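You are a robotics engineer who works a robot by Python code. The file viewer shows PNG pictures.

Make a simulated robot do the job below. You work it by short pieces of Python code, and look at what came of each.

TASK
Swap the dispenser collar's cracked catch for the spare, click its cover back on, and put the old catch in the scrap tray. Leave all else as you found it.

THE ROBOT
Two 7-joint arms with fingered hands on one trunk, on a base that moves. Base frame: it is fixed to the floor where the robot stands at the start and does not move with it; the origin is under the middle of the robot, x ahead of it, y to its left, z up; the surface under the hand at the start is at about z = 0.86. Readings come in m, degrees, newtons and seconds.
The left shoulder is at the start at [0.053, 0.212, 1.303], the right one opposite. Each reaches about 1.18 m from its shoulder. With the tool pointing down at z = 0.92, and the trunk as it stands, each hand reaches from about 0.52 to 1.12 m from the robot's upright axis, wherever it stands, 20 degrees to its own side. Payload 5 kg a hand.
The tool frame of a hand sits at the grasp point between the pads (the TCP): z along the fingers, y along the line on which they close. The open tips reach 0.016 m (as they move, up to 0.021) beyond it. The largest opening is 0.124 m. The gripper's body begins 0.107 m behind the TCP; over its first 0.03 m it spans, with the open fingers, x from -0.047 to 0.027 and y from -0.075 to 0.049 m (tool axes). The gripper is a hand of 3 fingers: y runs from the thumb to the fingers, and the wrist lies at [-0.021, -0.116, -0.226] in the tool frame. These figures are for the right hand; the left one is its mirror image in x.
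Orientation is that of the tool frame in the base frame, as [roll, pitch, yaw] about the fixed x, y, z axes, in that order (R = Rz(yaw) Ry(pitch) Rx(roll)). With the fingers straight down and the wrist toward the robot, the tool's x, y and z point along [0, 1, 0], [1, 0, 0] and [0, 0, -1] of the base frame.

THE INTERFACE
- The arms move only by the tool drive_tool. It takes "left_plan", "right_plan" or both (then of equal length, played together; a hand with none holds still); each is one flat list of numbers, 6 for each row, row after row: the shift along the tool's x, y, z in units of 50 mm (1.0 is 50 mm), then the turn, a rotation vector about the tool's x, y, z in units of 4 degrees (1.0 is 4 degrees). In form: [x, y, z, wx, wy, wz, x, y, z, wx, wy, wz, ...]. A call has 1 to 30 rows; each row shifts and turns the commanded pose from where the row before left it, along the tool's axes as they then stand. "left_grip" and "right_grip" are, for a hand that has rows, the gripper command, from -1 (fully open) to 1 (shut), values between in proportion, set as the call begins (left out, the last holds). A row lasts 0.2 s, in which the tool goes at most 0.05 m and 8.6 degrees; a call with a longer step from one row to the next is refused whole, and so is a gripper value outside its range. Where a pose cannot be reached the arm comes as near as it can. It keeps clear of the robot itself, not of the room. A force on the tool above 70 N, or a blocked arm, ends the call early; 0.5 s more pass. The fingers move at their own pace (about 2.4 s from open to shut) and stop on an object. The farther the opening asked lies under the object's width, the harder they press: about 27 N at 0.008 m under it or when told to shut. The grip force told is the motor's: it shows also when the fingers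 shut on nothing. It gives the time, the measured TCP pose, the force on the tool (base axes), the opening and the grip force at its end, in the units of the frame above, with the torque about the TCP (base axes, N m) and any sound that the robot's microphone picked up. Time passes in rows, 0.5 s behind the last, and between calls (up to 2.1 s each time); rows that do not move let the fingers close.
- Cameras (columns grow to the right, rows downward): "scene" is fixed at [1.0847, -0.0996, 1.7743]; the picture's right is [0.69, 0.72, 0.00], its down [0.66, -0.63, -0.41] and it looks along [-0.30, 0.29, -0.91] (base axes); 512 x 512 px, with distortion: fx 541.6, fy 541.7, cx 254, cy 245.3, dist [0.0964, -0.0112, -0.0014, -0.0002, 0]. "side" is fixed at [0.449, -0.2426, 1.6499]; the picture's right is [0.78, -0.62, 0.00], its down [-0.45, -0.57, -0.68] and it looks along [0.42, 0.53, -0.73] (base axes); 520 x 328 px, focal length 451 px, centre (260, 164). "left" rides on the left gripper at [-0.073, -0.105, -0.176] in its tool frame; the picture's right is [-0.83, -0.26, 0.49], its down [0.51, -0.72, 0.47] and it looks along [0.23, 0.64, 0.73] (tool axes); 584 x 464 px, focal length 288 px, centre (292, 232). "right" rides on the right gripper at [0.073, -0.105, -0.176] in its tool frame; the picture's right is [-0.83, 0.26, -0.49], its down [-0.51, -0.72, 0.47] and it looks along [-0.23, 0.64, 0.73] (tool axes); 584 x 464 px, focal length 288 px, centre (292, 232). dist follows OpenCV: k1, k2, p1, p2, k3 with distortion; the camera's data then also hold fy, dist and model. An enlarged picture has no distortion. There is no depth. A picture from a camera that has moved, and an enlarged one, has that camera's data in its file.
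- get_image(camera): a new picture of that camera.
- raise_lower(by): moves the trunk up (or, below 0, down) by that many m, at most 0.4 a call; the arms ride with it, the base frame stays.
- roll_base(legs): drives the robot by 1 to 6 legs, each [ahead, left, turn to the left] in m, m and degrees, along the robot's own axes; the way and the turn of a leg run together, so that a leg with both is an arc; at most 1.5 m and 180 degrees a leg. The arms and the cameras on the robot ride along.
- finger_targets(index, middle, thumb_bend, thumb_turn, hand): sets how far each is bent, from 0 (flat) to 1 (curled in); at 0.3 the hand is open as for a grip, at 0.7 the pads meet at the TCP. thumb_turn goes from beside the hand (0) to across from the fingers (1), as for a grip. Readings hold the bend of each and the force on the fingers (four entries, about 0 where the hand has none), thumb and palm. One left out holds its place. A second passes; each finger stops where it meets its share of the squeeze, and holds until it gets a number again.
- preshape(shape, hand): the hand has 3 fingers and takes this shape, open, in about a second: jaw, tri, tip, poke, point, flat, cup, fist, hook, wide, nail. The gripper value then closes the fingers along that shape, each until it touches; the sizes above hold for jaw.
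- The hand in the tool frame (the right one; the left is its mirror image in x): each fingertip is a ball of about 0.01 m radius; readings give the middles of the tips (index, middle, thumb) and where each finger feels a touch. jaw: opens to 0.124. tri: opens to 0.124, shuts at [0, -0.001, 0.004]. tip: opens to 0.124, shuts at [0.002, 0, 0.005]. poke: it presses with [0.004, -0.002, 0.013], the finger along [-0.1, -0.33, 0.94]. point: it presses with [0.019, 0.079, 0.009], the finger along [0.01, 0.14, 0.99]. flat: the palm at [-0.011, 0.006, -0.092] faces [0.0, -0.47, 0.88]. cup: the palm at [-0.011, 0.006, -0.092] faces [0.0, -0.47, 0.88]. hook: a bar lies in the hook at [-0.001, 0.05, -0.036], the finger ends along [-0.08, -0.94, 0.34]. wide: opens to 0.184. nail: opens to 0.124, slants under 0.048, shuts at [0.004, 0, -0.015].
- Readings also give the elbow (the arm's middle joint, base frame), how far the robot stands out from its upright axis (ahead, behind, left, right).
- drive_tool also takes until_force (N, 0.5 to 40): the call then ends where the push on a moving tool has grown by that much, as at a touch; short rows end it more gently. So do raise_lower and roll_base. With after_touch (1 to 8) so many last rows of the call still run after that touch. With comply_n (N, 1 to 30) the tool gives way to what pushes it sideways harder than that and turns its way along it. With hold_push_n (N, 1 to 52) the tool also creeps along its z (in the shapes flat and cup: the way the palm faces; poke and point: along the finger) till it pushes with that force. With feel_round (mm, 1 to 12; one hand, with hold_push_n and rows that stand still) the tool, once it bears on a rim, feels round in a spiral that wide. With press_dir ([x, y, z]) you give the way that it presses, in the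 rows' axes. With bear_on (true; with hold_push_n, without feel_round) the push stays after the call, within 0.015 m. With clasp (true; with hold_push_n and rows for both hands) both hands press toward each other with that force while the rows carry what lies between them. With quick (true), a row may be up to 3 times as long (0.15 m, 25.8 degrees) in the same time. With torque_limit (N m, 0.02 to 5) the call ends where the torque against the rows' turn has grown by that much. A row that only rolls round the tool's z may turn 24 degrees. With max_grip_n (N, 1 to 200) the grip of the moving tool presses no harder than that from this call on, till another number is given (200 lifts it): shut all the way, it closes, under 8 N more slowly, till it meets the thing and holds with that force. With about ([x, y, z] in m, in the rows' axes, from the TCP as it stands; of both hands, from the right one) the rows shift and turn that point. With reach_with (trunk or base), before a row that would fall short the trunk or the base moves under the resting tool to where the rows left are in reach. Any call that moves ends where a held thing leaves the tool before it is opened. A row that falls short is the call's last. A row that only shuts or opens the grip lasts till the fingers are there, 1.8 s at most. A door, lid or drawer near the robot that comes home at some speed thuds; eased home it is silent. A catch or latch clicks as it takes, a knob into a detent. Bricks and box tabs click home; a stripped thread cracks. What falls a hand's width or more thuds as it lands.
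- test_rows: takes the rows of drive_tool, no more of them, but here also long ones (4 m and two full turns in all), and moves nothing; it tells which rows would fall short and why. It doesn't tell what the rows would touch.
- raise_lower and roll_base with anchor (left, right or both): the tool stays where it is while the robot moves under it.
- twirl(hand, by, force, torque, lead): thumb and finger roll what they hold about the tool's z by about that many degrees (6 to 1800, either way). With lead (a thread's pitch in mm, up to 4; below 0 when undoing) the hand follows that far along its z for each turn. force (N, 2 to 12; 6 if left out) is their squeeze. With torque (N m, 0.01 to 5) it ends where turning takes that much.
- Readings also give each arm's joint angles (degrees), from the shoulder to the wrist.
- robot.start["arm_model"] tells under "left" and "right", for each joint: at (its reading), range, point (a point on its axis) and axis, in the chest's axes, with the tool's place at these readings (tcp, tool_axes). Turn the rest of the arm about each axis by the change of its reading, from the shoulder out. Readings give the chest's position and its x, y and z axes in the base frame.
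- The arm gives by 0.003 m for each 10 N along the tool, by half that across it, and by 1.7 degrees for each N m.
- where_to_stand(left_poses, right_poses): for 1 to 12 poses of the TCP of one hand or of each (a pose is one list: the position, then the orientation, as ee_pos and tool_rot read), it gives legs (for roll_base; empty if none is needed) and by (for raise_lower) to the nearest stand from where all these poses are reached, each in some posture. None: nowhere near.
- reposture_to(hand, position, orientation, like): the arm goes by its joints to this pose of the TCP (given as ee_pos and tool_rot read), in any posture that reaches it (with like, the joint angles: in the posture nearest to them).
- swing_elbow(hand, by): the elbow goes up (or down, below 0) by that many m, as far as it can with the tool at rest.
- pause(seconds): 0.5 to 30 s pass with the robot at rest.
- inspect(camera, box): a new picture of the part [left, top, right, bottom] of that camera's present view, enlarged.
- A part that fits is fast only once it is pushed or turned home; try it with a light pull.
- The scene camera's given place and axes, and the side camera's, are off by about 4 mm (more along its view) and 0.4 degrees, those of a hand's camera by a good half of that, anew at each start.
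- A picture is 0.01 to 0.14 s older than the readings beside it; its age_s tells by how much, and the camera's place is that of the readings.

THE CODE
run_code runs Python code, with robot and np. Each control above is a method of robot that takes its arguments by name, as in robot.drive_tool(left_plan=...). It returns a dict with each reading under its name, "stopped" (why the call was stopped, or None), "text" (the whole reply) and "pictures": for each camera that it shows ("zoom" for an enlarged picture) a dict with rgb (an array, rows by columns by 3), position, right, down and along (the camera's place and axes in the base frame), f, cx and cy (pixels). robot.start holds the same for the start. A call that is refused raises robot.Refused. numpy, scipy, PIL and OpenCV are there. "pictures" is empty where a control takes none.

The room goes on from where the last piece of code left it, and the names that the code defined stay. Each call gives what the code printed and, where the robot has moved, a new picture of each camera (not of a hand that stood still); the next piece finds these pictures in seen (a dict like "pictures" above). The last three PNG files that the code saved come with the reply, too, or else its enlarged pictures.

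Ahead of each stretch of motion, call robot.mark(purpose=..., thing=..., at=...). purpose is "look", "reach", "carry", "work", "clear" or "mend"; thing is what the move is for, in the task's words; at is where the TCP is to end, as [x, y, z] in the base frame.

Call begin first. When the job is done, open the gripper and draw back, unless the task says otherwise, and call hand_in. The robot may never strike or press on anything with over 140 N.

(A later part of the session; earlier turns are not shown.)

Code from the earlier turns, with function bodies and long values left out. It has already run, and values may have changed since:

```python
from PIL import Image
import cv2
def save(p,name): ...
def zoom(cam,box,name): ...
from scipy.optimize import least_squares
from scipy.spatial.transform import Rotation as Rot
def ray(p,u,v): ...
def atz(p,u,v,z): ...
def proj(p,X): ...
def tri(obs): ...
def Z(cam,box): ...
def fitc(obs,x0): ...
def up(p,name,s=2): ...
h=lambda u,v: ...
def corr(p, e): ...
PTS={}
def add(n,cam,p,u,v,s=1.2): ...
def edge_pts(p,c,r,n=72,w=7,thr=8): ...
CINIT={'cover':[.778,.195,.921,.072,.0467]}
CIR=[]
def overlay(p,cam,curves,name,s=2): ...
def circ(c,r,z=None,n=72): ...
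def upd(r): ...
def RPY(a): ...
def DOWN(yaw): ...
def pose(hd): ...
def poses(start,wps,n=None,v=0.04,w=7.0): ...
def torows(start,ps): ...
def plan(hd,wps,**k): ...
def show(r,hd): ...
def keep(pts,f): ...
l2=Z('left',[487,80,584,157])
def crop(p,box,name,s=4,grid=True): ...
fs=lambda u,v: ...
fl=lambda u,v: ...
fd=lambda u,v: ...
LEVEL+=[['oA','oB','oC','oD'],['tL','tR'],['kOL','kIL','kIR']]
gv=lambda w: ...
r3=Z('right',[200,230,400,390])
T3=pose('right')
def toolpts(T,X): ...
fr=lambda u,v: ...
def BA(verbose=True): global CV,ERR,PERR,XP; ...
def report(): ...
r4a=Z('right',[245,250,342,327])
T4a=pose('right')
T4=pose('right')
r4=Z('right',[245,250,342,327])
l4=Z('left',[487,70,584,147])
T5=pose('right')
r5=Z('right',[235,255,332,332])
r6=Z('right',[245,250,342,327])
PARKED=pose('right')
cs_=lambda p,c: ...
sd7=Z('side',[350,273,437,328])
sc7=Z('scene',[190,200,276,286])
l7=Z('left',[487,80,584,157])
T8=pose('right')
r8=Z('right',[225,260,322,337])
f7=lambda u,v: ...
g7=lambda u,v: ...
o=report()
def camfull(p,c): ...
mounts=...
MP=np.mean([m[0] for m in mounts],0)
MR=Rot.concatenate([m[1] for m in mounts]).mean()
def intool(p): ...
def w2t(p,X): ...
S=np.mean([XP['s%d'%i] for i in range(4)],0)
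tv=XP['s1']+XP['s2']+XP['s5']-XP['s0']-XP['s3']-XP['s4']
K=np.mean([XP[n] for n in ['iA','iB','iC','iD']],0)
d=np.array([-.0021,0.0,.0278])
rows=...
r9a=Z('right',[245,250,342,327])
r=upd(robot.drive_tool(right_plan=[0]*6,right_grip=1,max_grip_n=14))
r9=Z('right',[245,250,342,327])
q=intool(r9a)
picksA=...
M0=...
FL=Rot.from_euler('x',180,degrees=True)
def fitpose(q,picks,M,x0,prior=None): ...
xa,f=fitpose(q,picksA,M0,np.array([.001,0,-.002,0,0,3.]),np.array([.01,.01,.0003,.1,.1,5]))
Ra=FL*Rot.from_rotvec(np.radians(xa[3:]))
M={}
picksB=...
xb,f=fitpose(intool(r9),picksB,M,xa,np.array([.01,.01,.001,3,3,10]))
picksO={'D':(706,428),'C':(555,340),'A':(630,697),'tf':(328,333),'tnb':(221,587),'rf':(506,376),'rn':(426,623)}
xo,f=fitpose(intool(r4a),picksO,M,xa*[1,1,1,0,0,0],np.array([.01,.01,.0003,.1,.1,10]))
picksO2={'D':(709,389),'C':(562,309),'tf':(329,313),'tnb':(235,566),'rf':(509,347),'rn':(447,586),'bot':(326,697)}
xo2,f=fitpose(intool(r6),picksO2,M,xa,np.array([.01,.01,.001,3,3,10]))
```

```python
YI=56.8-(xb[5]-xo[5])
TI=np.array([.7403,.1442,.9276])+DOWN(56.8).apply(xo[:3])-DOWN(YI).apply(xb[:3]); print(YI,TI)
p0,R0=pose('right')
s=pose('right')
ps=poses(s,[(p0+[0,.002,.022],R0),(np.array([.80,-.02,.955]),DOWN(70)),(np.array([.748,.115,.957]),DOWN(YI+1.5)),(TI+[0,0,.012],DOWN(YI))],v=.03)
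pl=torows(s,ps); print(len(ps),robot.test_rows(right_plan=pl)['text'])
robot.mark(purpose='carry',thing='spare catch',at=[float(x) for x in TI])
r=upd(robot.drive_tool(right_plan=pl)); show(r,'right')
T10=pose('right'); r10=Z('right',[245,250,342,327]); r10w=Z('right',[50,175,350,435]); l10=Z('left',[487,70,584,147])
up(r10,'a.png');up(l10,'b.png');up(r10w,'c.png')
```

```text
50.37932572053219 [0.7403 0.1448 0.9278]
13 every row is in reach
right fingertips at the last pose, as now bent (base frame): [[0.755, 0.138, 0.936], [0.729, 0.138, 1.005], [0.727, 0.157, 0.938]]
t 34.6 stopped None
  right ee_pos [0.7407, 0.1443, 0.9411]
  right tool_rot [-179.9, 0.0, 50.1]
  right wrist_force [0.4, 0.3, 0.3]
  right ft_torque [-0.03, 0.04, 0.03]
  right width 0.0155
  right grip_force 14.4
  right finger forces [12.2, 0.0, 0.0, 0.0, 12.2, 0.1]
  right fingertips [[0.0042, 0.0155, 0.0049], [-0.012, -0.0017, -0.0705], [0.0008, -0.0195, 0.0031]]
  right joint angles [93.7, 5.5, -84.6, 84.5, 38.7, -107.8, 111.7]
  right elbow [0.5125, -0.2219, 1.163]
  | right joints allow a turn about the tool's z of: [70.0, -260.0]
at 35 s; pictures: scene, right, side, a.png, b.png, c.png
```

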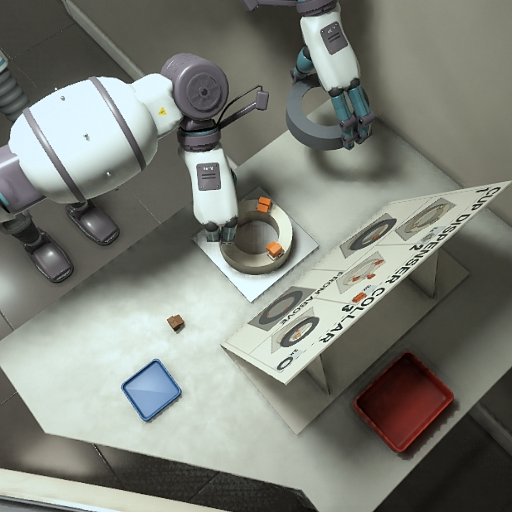

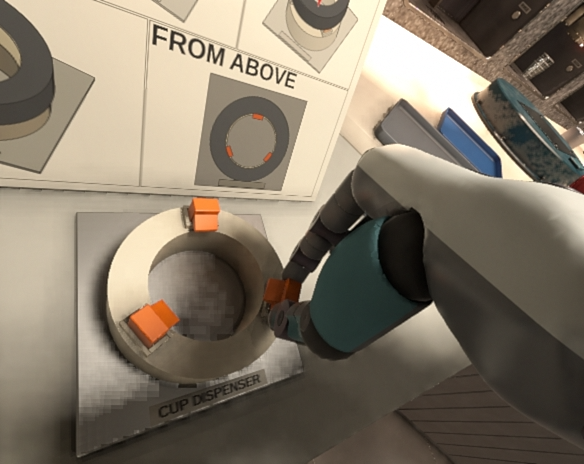

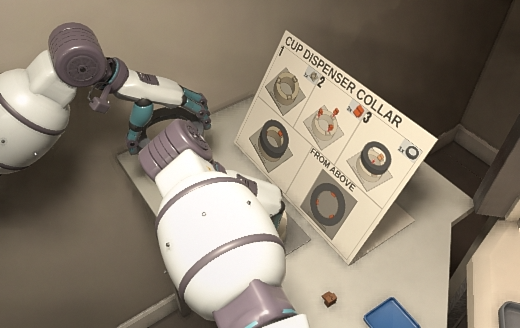

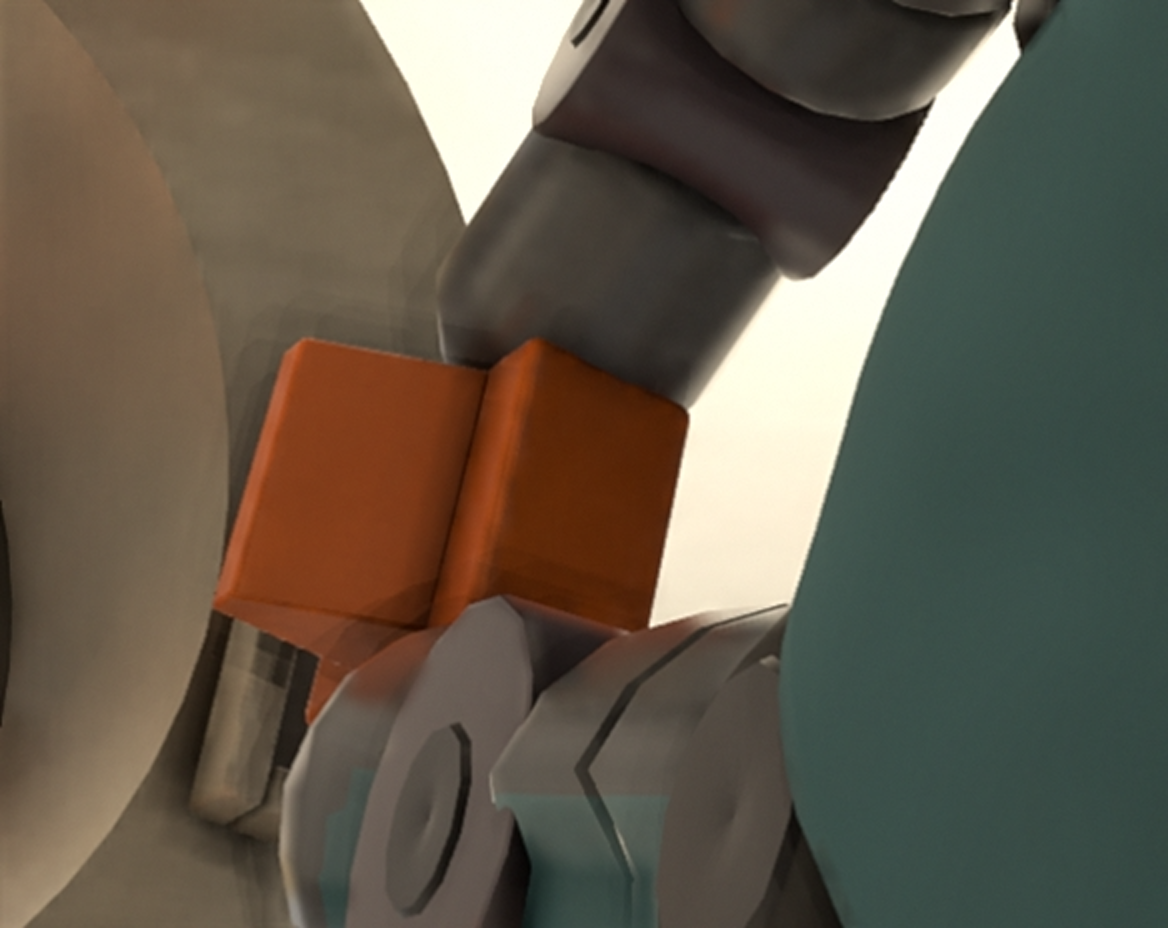

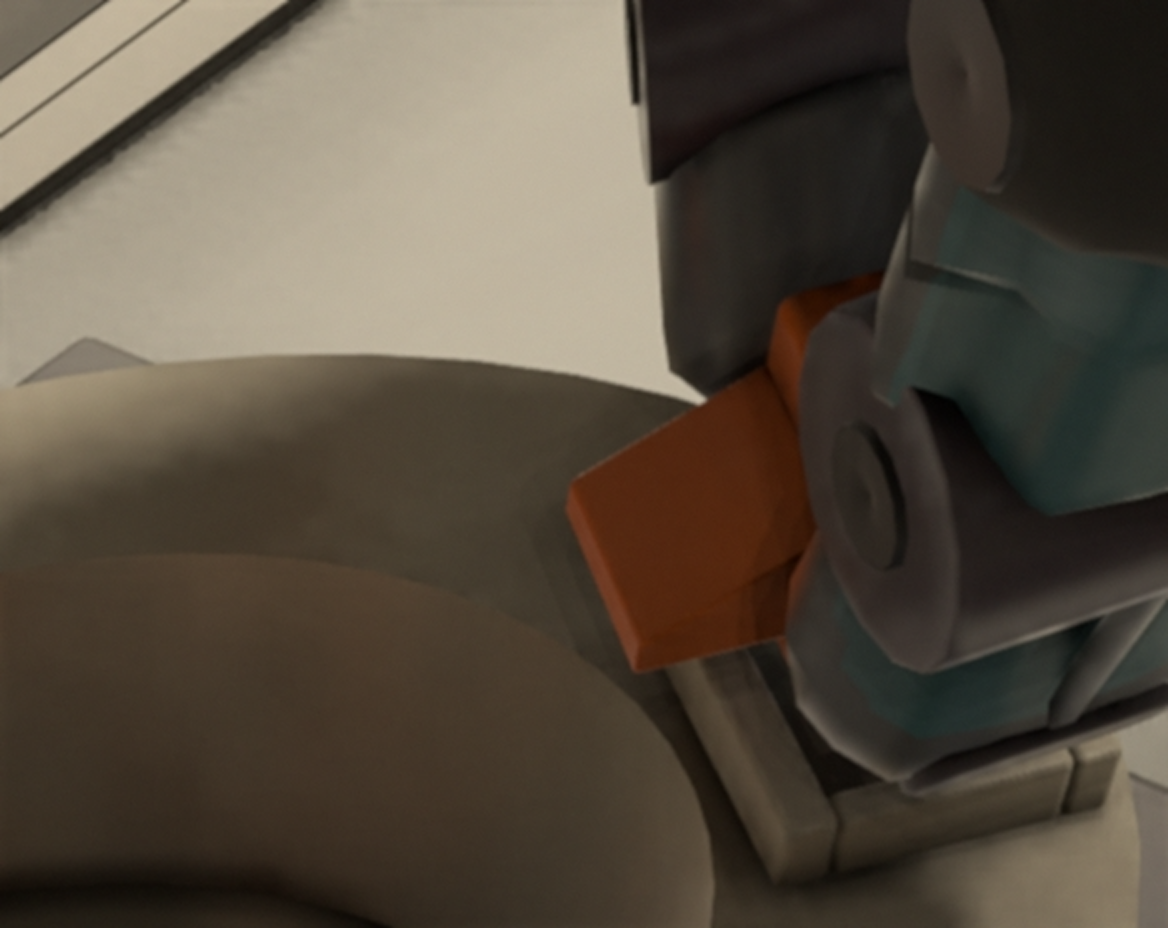

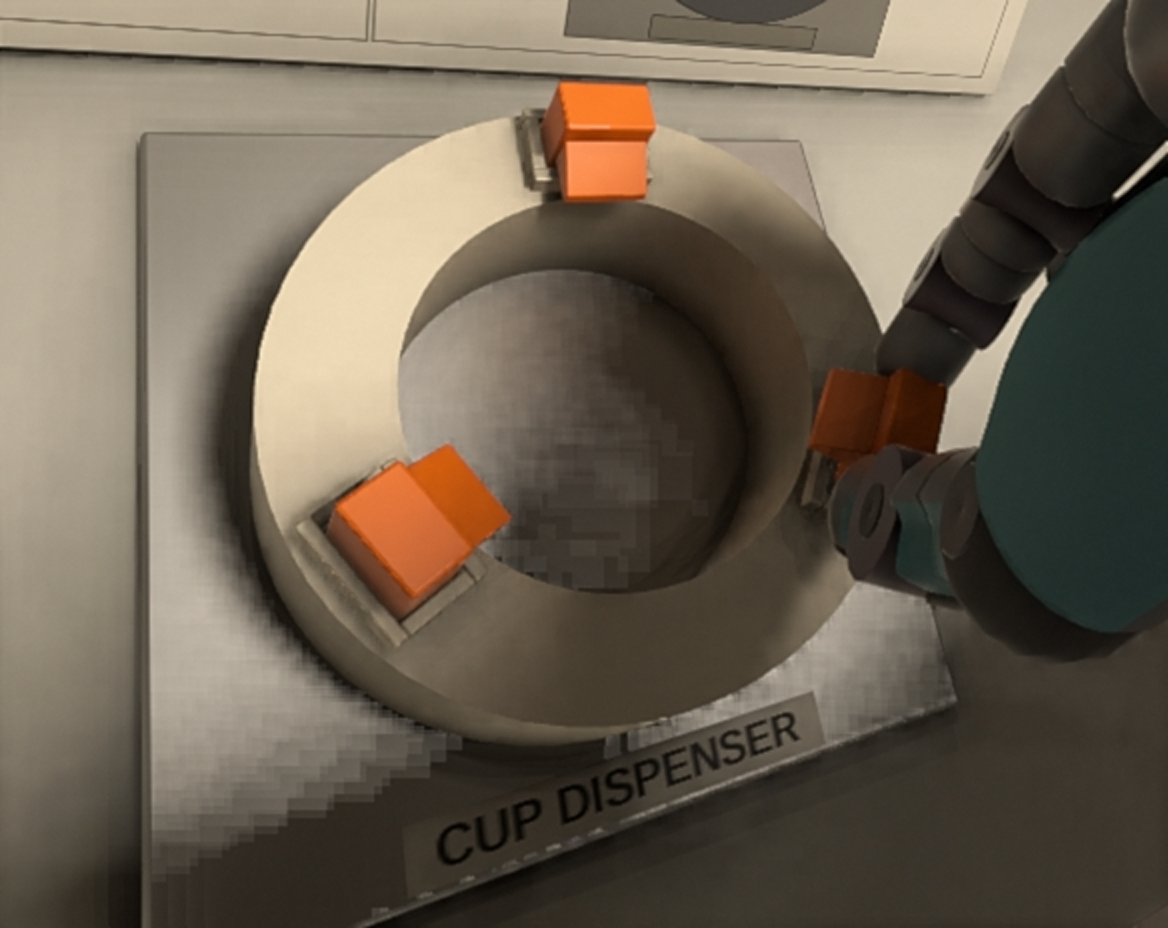

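```python
PTS['kIL']=[x for x in PTS['kIL'] if x[1] is not r4a]
for n,uv in [('pFL',(143,133)),('pFR',(800,141)),('pNR',(957,702))]: add(n,'right',r10w,uv[0]/2,uv[1]/2,1.0)
add('pFR','left',l10,43,169,2); add('pFR','left',l4,43,169,2)
def addcirc(cam,p,keepf,w=4,s=.0004):
    for k in (0,1):
        e=edge_pts(corr(p,ERR[cam]),CV['collar'][:3],CV['collar'][3+k],n=120,w=w,thr=5)
        e=np.array([x for x in e if keepf(k,*(2*x))])
        if len(e): CIR.append((('collar',k),cam,p,e,s)); print(cam,k,len(e))
addcirc('right',r10w,lambda k,u,v: not(500<u<680 and v<230) and u<870 and not(k==1 and u<530 and v>420) and not(k==0 and u<640 and v>400) and not(u>780 and 330<v<520 and k==1),s=.0006)
addcirc('right',r10,lambda k,u,v:(k==1 and u<240 and v<500) or (k==0 and v<200),w=12)
addcirc('left',l10,lambda k,u,v:(k==1 and (u<540 or v>780)) or (k==0 and u<660 and u>180),w=10)
add('kIL','left',l10,791/2,829/2,3); add('kOL','left',l10,1121/2,746/2,3)
CINIT['collar']=list(CV['collar'])
BA(); o=report()
K=np.mean([XP[n] for n in ['iA','iB','iC','iD']],0); print(K)
Rk=Rot.from_euler('z',56.8,degrees=True)
def rect(c,a,b,z,n=14):
    P=[];cs=[(-a,-b),(a,-b),(a,b),(-a,b),(-a,-b)]
    for i in range(4):
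        for t in np.linspace(0,1,n,endpoint=False): P.append([cs[i][0]*(1-t)+cs[i+1][0]*t,cs[i][1]*(1-t)+cs[i+1][1]*t,z])
    return c+Rk.apply(P)
sock=[rect(K,.0066,.0107,0),rect(K,.0091,.0132,0),rect(K,.0091,.0132,-.0057)]
def ov(q,curves,name,s=2,cols=None):
    im=cv2.resize(np.clip(np.asarray(q['rgb']).astype(float)*1.5,0,255).astype(np.uint8),None,fx=s,fy=s,interpolation=cv2.INTER_CUBIC)
    for i,X in enumerate(curves):
        for u,v in proj(q,X): cv2.circle(im,(int(round(u*s)),int(round(v*s))),2,(0,255,0) if cols is None else cols[i],-1)
    Image.fromarray(im).save(name)
qr,ql=camfull(r10,'right'),camfull(l10,'left')
pr={'D':(690,410),'C':(537,337),'tf':(302,338),'tn':(235,597),'tnb':(214,608),'rf':(489,370),'rn':(430,627),'bot':(305,716)}
plf={'tf':(576,480),'tn':(640,648),'tnb':(636,671),'rf':(767,366),'C':(782,300)}
def fitw(views,x0):
    def res(x):
        R=Rk*Rot.from_rotvec(np.radians(x[3:]))
        return np.concatenate([(proj(q,x[:3]+R.apply(M[k]))[0]-np.array(v)/2)*w for q,pk,w in views for k,v in pk.items()])
    s=least_squares(res,x0,x_scale=[.001]*3+[1]*3); return s.x,s.fun
xs,f=fitw([(qr,pr,1),(ql,plf,.7)],np.r_[K+[0,0,.028],0,0,0]); print('spare',xs,f.round(1))
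l2p={k:tuple(2*np.array(fl(*v))) for k,v in {'tf':(62,428),'tn':(178,665),'tnb':(174,700),'rf':(335,262),'C':(356,172),'A':(822,347),'B':(508,438),'D':(660,76),'rn':(463,500)}.items()}
xso,f=fitw([(camfull(r4a,'right'),picksO,1),(camfull(l2,'left'),l2p,.7)],np.r_[K+[0,0,.016],0,0,0]); print('old',xso,f.round(1))
Rs=Rk*Rot.from_rotvec(np.radians(xs[3:]))
bot=xs[:3]+Rs.apply([0,0,-.0217]); print('bottom centre vs socket (catch axes)',Rk.inv().apply(bot-K),'top',Rk.inv().apply(xs[:3]-K),' old top',Rk.inv().apply(xso[:3]-K))
pts=xs[:3]+Rs.apply(list(M.values()))
ov(qr,sock+[pts],'a.png',cols=[(0,255,0)]*3+[(0,0,255)]);ov(ql,sock+[pts],'b.png',cols=[(0,255,0)]*3+[(0,0,255)])
```

```text
right 0 57
right 1 55
right 0 4
right 1 7
left 0 11
left 1 3
rms 0.6163080489015599 2
scene [-2.3005 -3.4906 -5.011 ] [ 0.1745 -0.4926  0.5415]
side [ 0.234  -0.0469  1.6664] [ 0.1176 -0.2038  0.0108]
left [0.5835 0.3345 1.2141] [ 0.1402 -0.0534  0.0692]
right [-1.0165 -1.3682  1.2937] [-0.0849  0.0449  0.0214]
left [0.5098 0.3428 1.2347] [ 0.3457 -0.2547 -0.0536] [ 0.0772  0.0775 -0.0137]
left [0.6027 0.3589 1.1739] [-0.1049 -0.0688 -0.046 ] [ 0.0101 -0.006  -0.0101]
left [0.6027 0.3589 1.1741] [-0.1717  0.2092  0.1112] [-0.0026 -0.0266  0.0061]
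left [0.6027 0.359  1.174 ] [-0.0998  0.0415  0.0892] [-0.0107 -0.0209 -0.0022]
left [0.6038 0.3591 1.1742] [ 0.5943  0.0126 -0.6356] [0.0193 0.1044 0.02  ]
left [0.6441 0.176  1.1499] [-0.4483  0.1262  0.6211] [-0.0311 -0.1521  0.0307]
right [ 0.5898 -0.0796  1.2951] [0.3966 0.0229 0.4585] [-0.0248  0.1148  0.0405]
right [0.6931 0.2609 1.1041] [ 0.2743  0.4478 -0.1004] [-0.0327  0.0253  0.005 ]
right [0.6943 0.2624 1.1424] [ 0.5419 -0.4236  0.0638] [ 0.007  -0.0311 -0.0226]
right [0.708  0.2676 1.1173] [-0.3021  0.1263 -0.3627] [-0.0217 -0.004  -0.0376]
right [ 0.7485 -0.0359  1.0888] [-0.9064 -0.1828 -0.0007] [ 0.0123 -0.0678  0.0232]
pNR [0.6829 0.1113 0.8668]
pFR [0.8506 0.1016 0.867 ]
pFL [0.8607 0.2695 0.8664]
pNL [0.6924 0.2792 0.8673]
bBR [0.8688 0.0131 0.8652]
bTR [1.018  0.0036 1.1278]
bTL [1.0399 0.4186 1.1281]
bBL [0.8939 0.4296 0.87  ]
foot [1.0583 0.0034 0.8646]
s0 [ 0.8328 -0.1268  0.8868]
s1 [ 0.852  -0.1284  0.8869]
s2 [ 0.853  -0.1172  0.8867]
s3 [ 0.8339 -0.1157  0.8868]
s4 [ 0.8353 -0.105   0.8756]
s5 [ 0.8534 -0.1066  0.8757]
oA [0.7301 0.1449 0.9294]
oB [0.7361 0.1544 0.9295]
oC [0.7525 0.1438 0.9294]
oD [0.7462 0.1341 0.9293]
tL [0.7427 0.1628 0.9189]
tR [0.7575 0.1533 0.919 ]
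kOL [0.7253 0.1443 0.9137]
kIL [0.7352 0.1595 0.9138]
kIR [0.7576 0.1447 0.9137]
iA [0.7289 0.1448 0.9138]
iB [0.7358 0.1555 0.9138]
iC [0.7536 0.1438 0.9136]
iD [0.7466 0.1331 0.9137]
{'cover': array([0.7714, 0.1901, 0.9343, 0.0714, 0.0457]), 'collar': array([0.7717, 0.1908, 0.908 , 0.0666, 0.0437])}
  outlier pFL left [-1.0433 -2.5957]
  outlier pNL left [0.1579 2.4094]
old top centre [0.7412 0.1443 0.9294]
width 0.01947920989414229 56.76699149563666
thick 0.01141185294866947 57.315966467638496
0.0556007570457696 56.73548297724807
[0.7412 0.1443 0.9137]
spare [ 0.7418  0.1463  0.9422  0.0997 -1.0445 -1.5292] [ 0.9  1.3  3.5 -0.2  1.5 -0.2  1.1 -1.3  1.3 -1.   0.   0.2  0.9  1.9
  2.1  0.7 -4.4  2.8 -0.6  0.8 -2.2  1.9 -4.   2.  -0.   1. ]
old [0.7414 0.1438 0.929  0.3327 1.2873 0.0799] [ 0.7 -0.8  2.2 -0.2  0.   1.  -0.6  0.3 -0.8  0.7 -0.1 -1.3  0.8 -1.
 -0.7  1.3  0.4  1.3 -1.   1.6 -1.4  0.4  1.2 -1.1  0.9 -0.5 -2.1 -0.5
  1.1  0.8  0.6  0.5]
bottom centre vs socket (catch axes) [0.0023 0.0006 0.0068] top [0.0019 0.0006 0.0285]  old top [-0.0003 -0.0004  0.0153]
at 35 s; pictures: a.png, b.png
```

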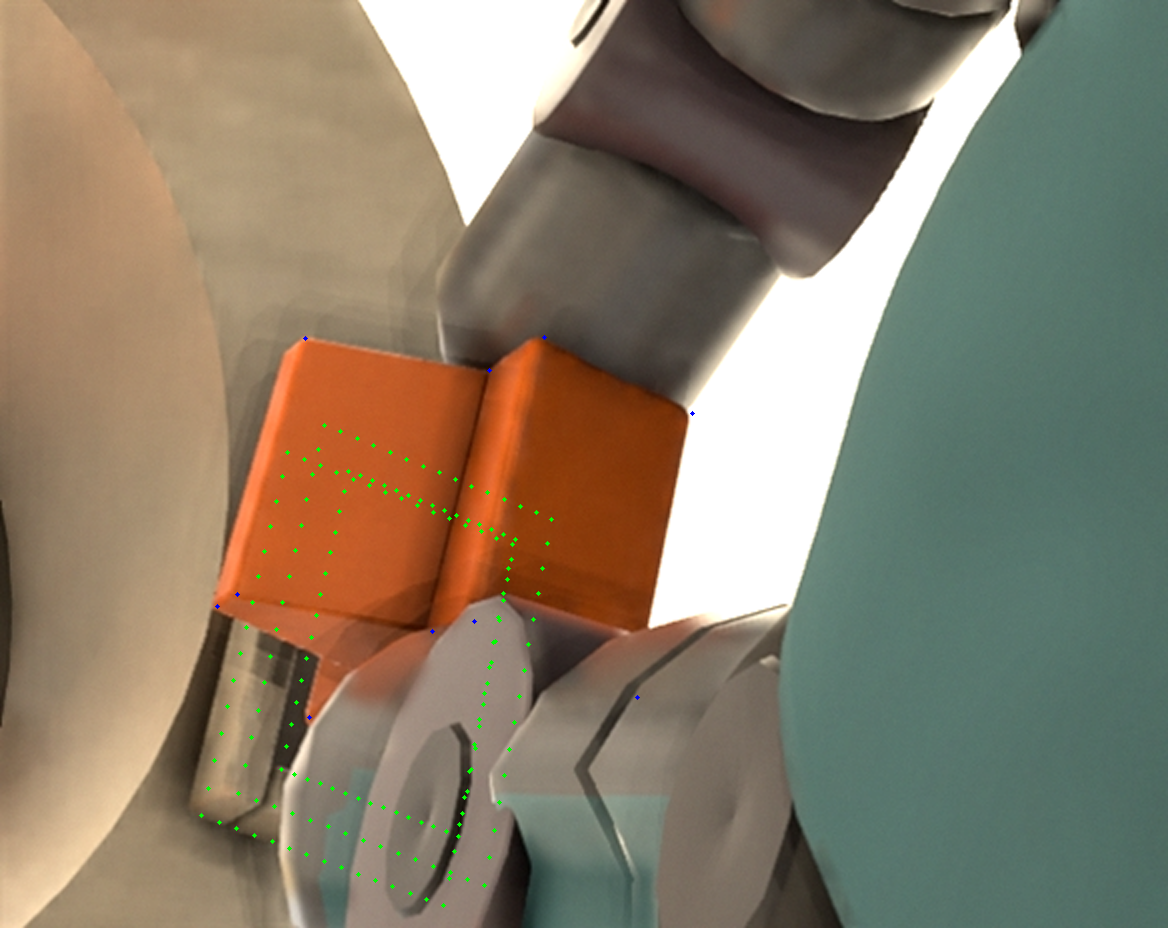

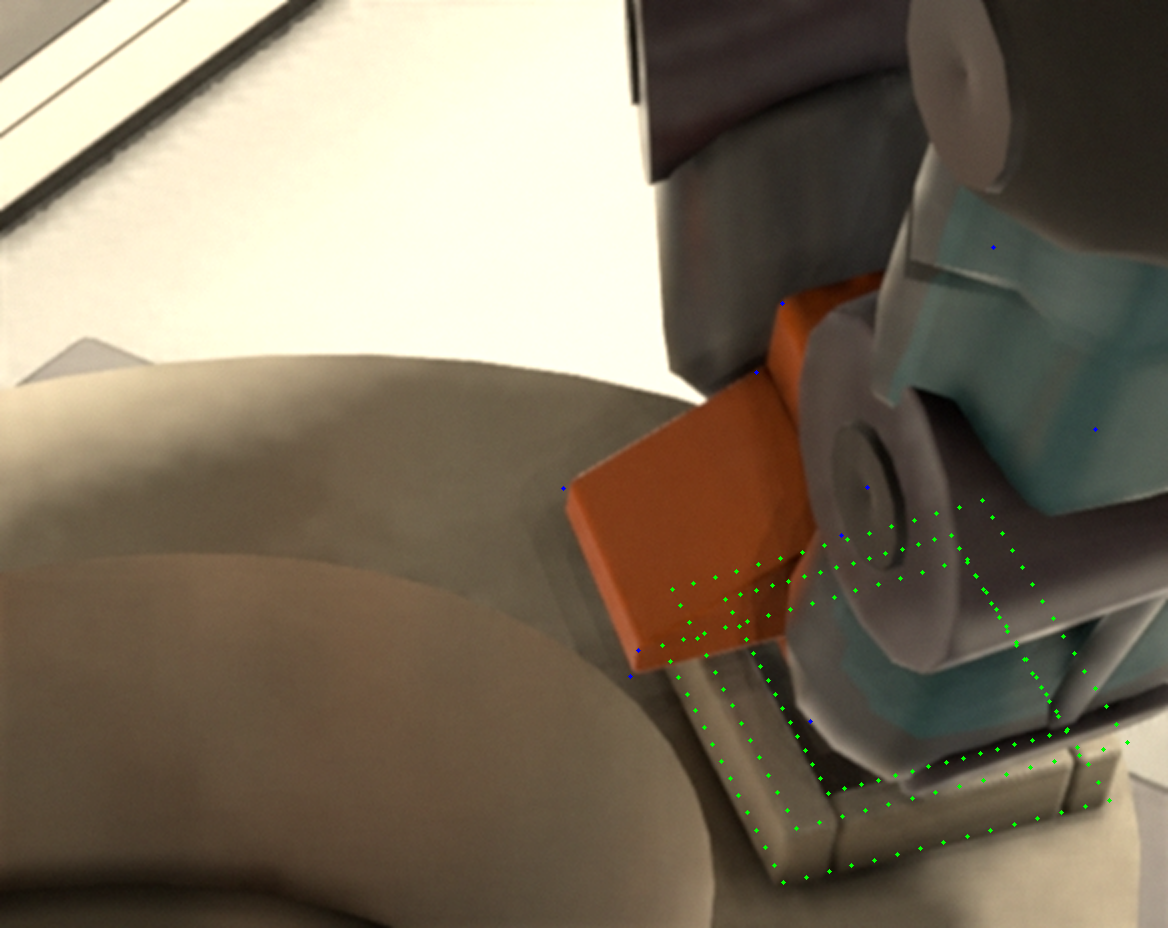

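```python
F={'ob':[.0091,.0132,-.0057],'jb':[.0066,.0132,-.0057],'iB':[.0066,.0107,0]}
q4=camfull(r4a,'right')
for nm,q,pk in [('old',q4,{'ob':(241,737),'jb':(285,758),'iB':(330,700)}),('now',qr,{'ob':(190,805),'jb':(230,824),'iB':(278,767)})]:
    print(nm,[(k,(np.array(v)-2*proj(q,K+Rk.apply(F[k]))[0]).round(1)) for k,v in pk.items()])
Ro=Rk*Rot.from_rotvec(np.radians(xso[3:]))
ov(q4,sock+[xso[:3]+Ro.apply(list(M.values()))],'a.png',cols=[(0,255,0)]*3+[(0,0,255)])
xh,f=fitpose(intool(r10),pr,M,xb,np.array([.01,.01,.0005,3,3,10])); print('in hand now',xh,f.round(1)); print('before',xb)
```

```text
old [('ob', array([-1.3, -5.8])), ('jb', array([ 8.3, -2.7])), ('iB', array([0.5, 0.9]))]
now [('ob', array([-11.1, -10.4])), ('jb', array([-5.1, -4. ])), ('iB', array([-3.2, -1.9]))]
in hand now [ 0.0012  0.0004 -0.0007 -0.0821 -1.1529  5.5202] [-1.   0.5  1.6 -0.5 -0.3 -0.1  0.2 -1.   0.4 -0.7 -1.8 -0.  -0.2  1.7
  1.2  0.3  0.1 -0.  -0.3  0.  -0.5 -0.1]
before [ 0.0004  0.0007 -0.0006 -0.1046  0.4687  6.8754]
at 35 s; pictures: a.png
```

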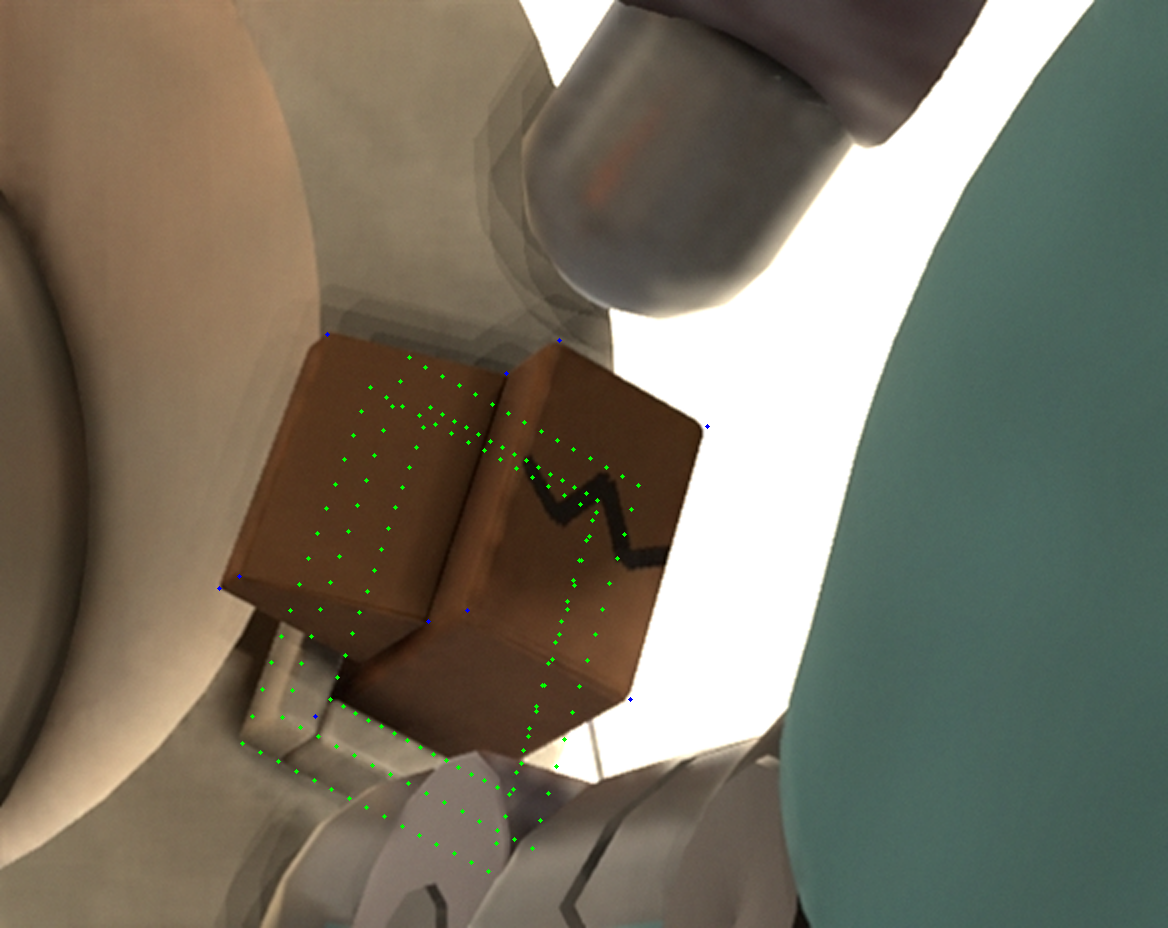

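```python
p0,R0=pose('right')
dR=Rot.from_rotvec(Rk.apply(np.radians([0,1.6,1.5])))
piv=p0+R0.apply([.0015,.0005,.021])
sh=Rk.apply([-.0018,-.0005,0])
def at(f,dz):
    d=Rot.from_rotvec(dR.as_rotvec()*f); return (piv+d.apply(p0-piv)+sh*f+[0,0,-dz],d*R0)
ps=[at(.6,.001),at(1,.002),at(1,.003)]+[at(1,z) for z in np.arange(.0045,.0166,.0015)]
robot.mark(purpose='work',thing='spare catch',at=[float(x) for x in at(1,.013)[0]])
r=upd(robot.drive_tool(right_plan=torows((p0,R0),ps),until_force=4)); show(r,'right')
r11=Z('right',[245,250,342,327]); l11=Z('left',[487,70,584,147])
up(r11,'a.png');up(l11,'b.png')
```

```text
t 37.2 stopped None
  right ee_pos [0.7408, 0.1437, 0.9259]
  right tool_rot [-179.8, 1.5, 51.6]
  right wrist_force [0.9, -2.8, 1.8]
  right ft_torque [-0.03, -0.03, -0.02]
  right width 0.0154
  right grip_force 14.2
  right finger forces [13.7, 0.0, 0.0, 0.1, 12.4, 0.1]
  right fingertips [[0.0042, 0.0155, 0.0049], [-0.012, -0.0017, -0.0705], [0.0007, -0.0187, 0.0026]]
  right joint angles [93.4, 5.3, -86.0, 83.3, 38.9, -106.4, 110.2]
  right elbow [0.5118, -0.2219, 1.1608]
  | right joints allow a turn about the tool's z of: [80.0, -260.0]
at 37 s; pictures: scene, right, side, a.png, b.png
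```

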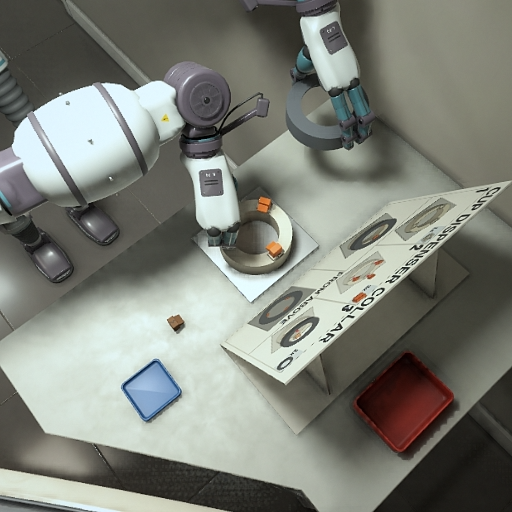

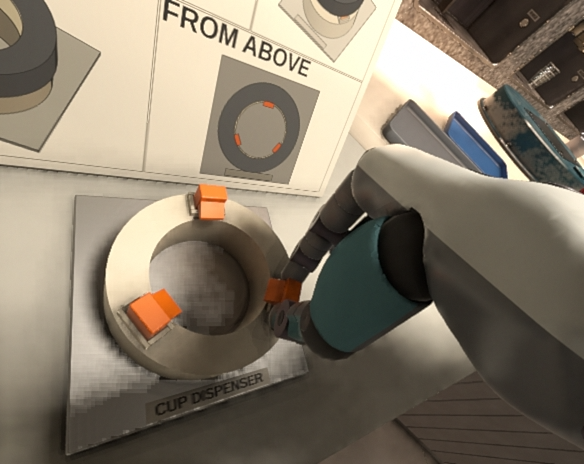

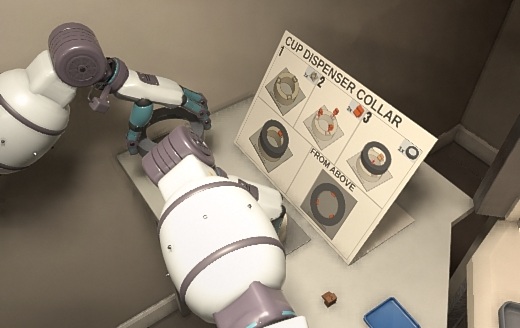

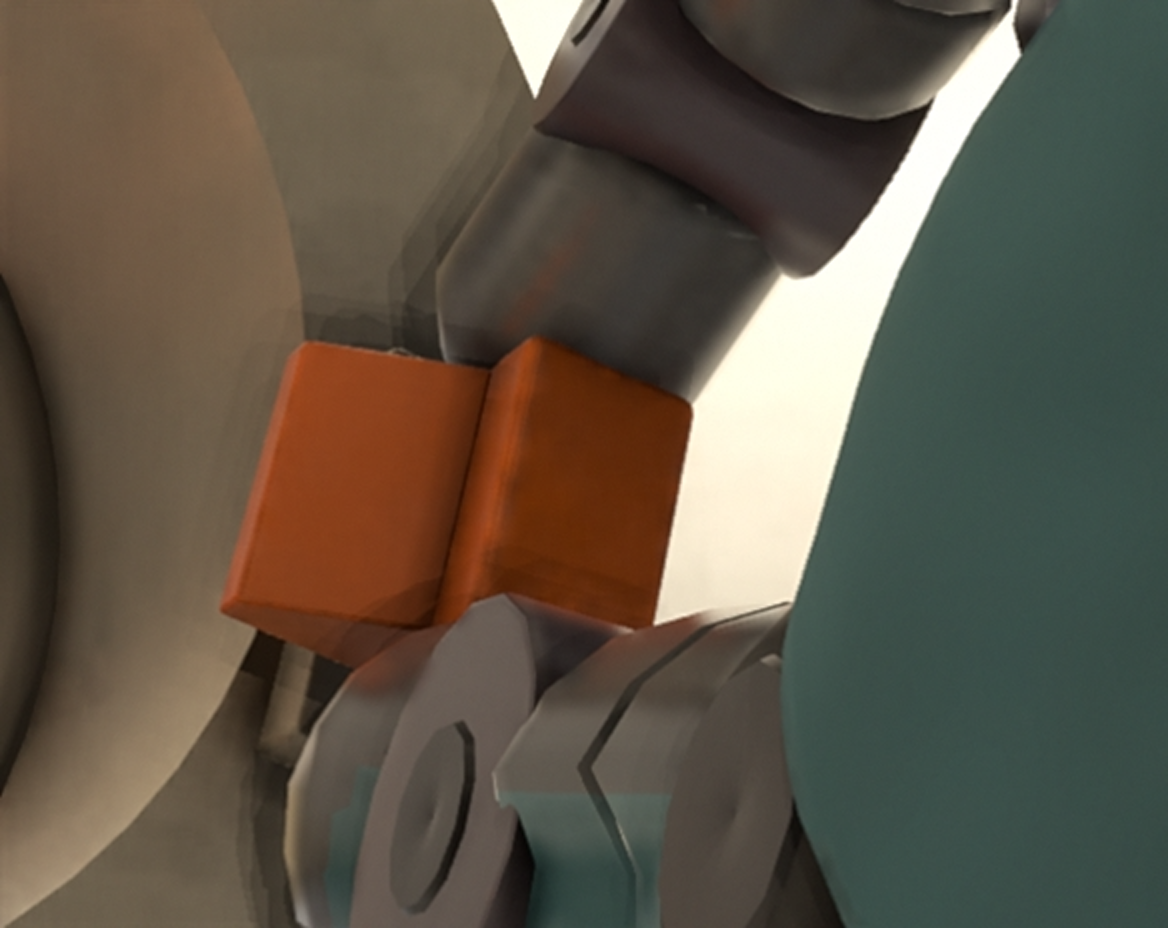

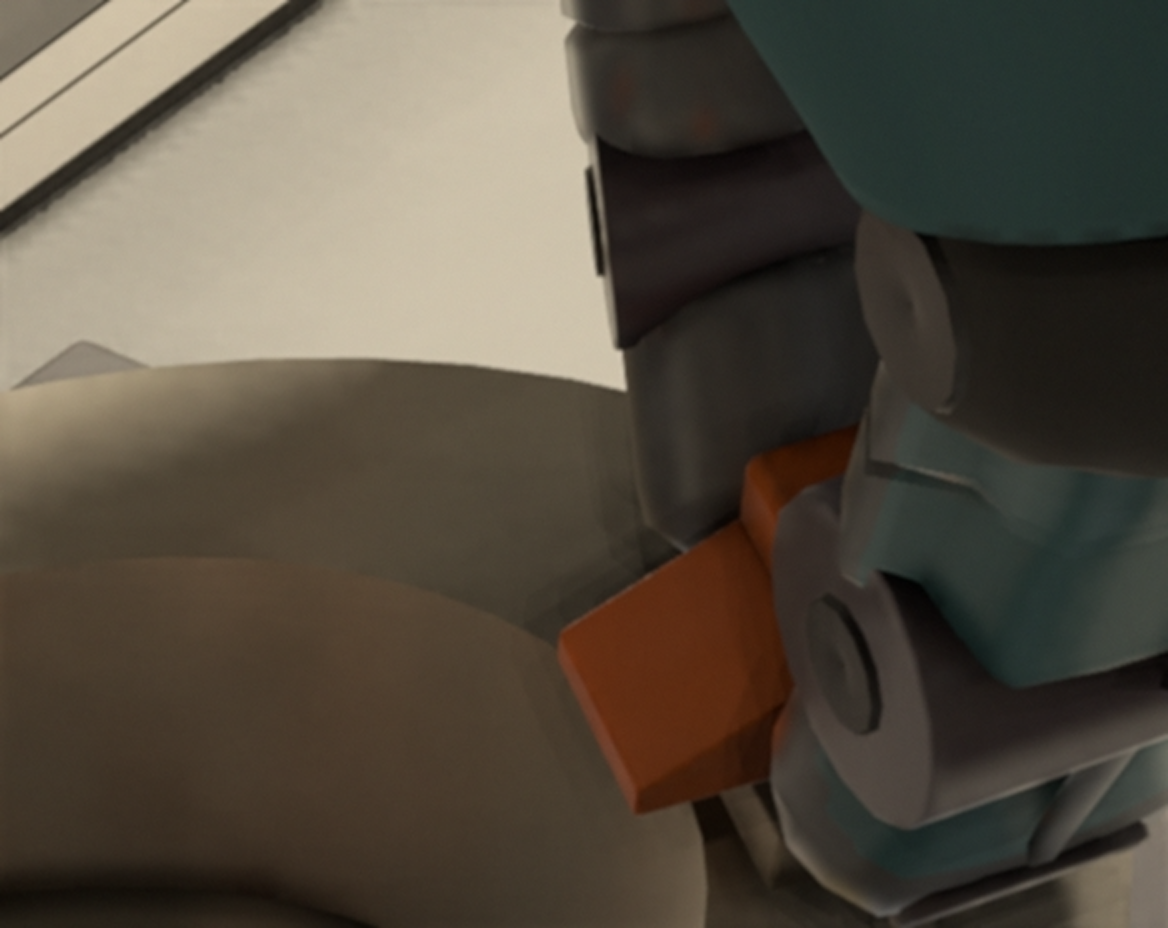

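```python
pr={'D':(693,406),'C':(536,336),'tf':(304,340),'tn':(238,598),'tnb':(219,610),'rf':(490,369),'rn':(436,627)}
plf={'tf':(567,627),'tn':(640,788),'tnb':(637,813),'rf':(741,518),'C':(750,460)}
x11,f=fitw([(corr(r11,ERR['right']),pr,1),(corr(l11,ERR['left']),plf,.7)],np.r_[K+[0,0,.016],0,0,0]); print(Rk.inv().apply(x11[:3]-K),x11[3:],f.round(1))
```

```text
[0.0011 0.0006 0.0155] [ 1.671   3.0288 -0.2691] [ 3.   0.1  4.7 -2.2  1.7  0.9  1.6 -0.3  1.3  0.3  1.3 -0.1  0.5  0.6
 -4.   5.2 -2.   3.  -2.8  2.7 -3.2  3.  -0.   0.9]
at 37 s; pictures: none, as the robot has not moved
```

```python
p0,R0=pose('right')
robot.mark(purpose='clear',thing='spare catch',at=[float(p0[0]),float(p0[1]),.96])
r=upd(robot.drive_tool(right_plan=[0]*6,right_grip=gv(.034))); print(r['right_width'],r['right_wrist_force'])
r12=Z('right',[245,250,342,327])
p0,R0=pose('right')
HO=PARKED[0]+[0,0,.032]
r=upd(robot.drive_tool(right_plan=plan('right',[(p0+[0,0,.026],R0),(np.array([.752,.09,.965]),DOWN(62)),(np.array([.78,.0,.94]),DOWN(80)),(HO,DOWN(81))],v=.03))); show(r,'right')
sc12=Z('scene',[212,195,298,281]); l12=Z('left',[487,80,584,157]); up(sc12,'a.png'); up(l12,'b.png')
r13=Z('right',[225,260,322,337]); up(r13,'c.png')
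```

```text
0.0347 [0.3, -0.2, -0.1]
t 41.2 stopped None
  right ee_pos [0.7854, -0.0226, 0.9137]
  right tool_rot [179.7, 0.2, 81.1]
  right wrist_force [0.1, 0.6, 0.2]
  right ft_torque [0.03, 0.0, 0.0]
  right width 0.0347
  right grip_force 0.0
  right finger forces [0.1, 0.1, 0.0, 0.0, 0.0, 0.0]
  right fingertips [[0.0012, 0.0267, 0.005], [-0.0123, -0.0043, -0.057], [0.0002, -0.0283, 0.003]]
  right joint angles [94.1, 29.8, -87.8, 97.3, 37.9, -78.7, 81.6]
  right elbow [0.4663, -0.4199, 1.1815]
  | right joints allow a turn about the tool's z of: [110.0, -220.0]
at 42 s; pictures: scene, right, side, a.png, b.png, c.png
```

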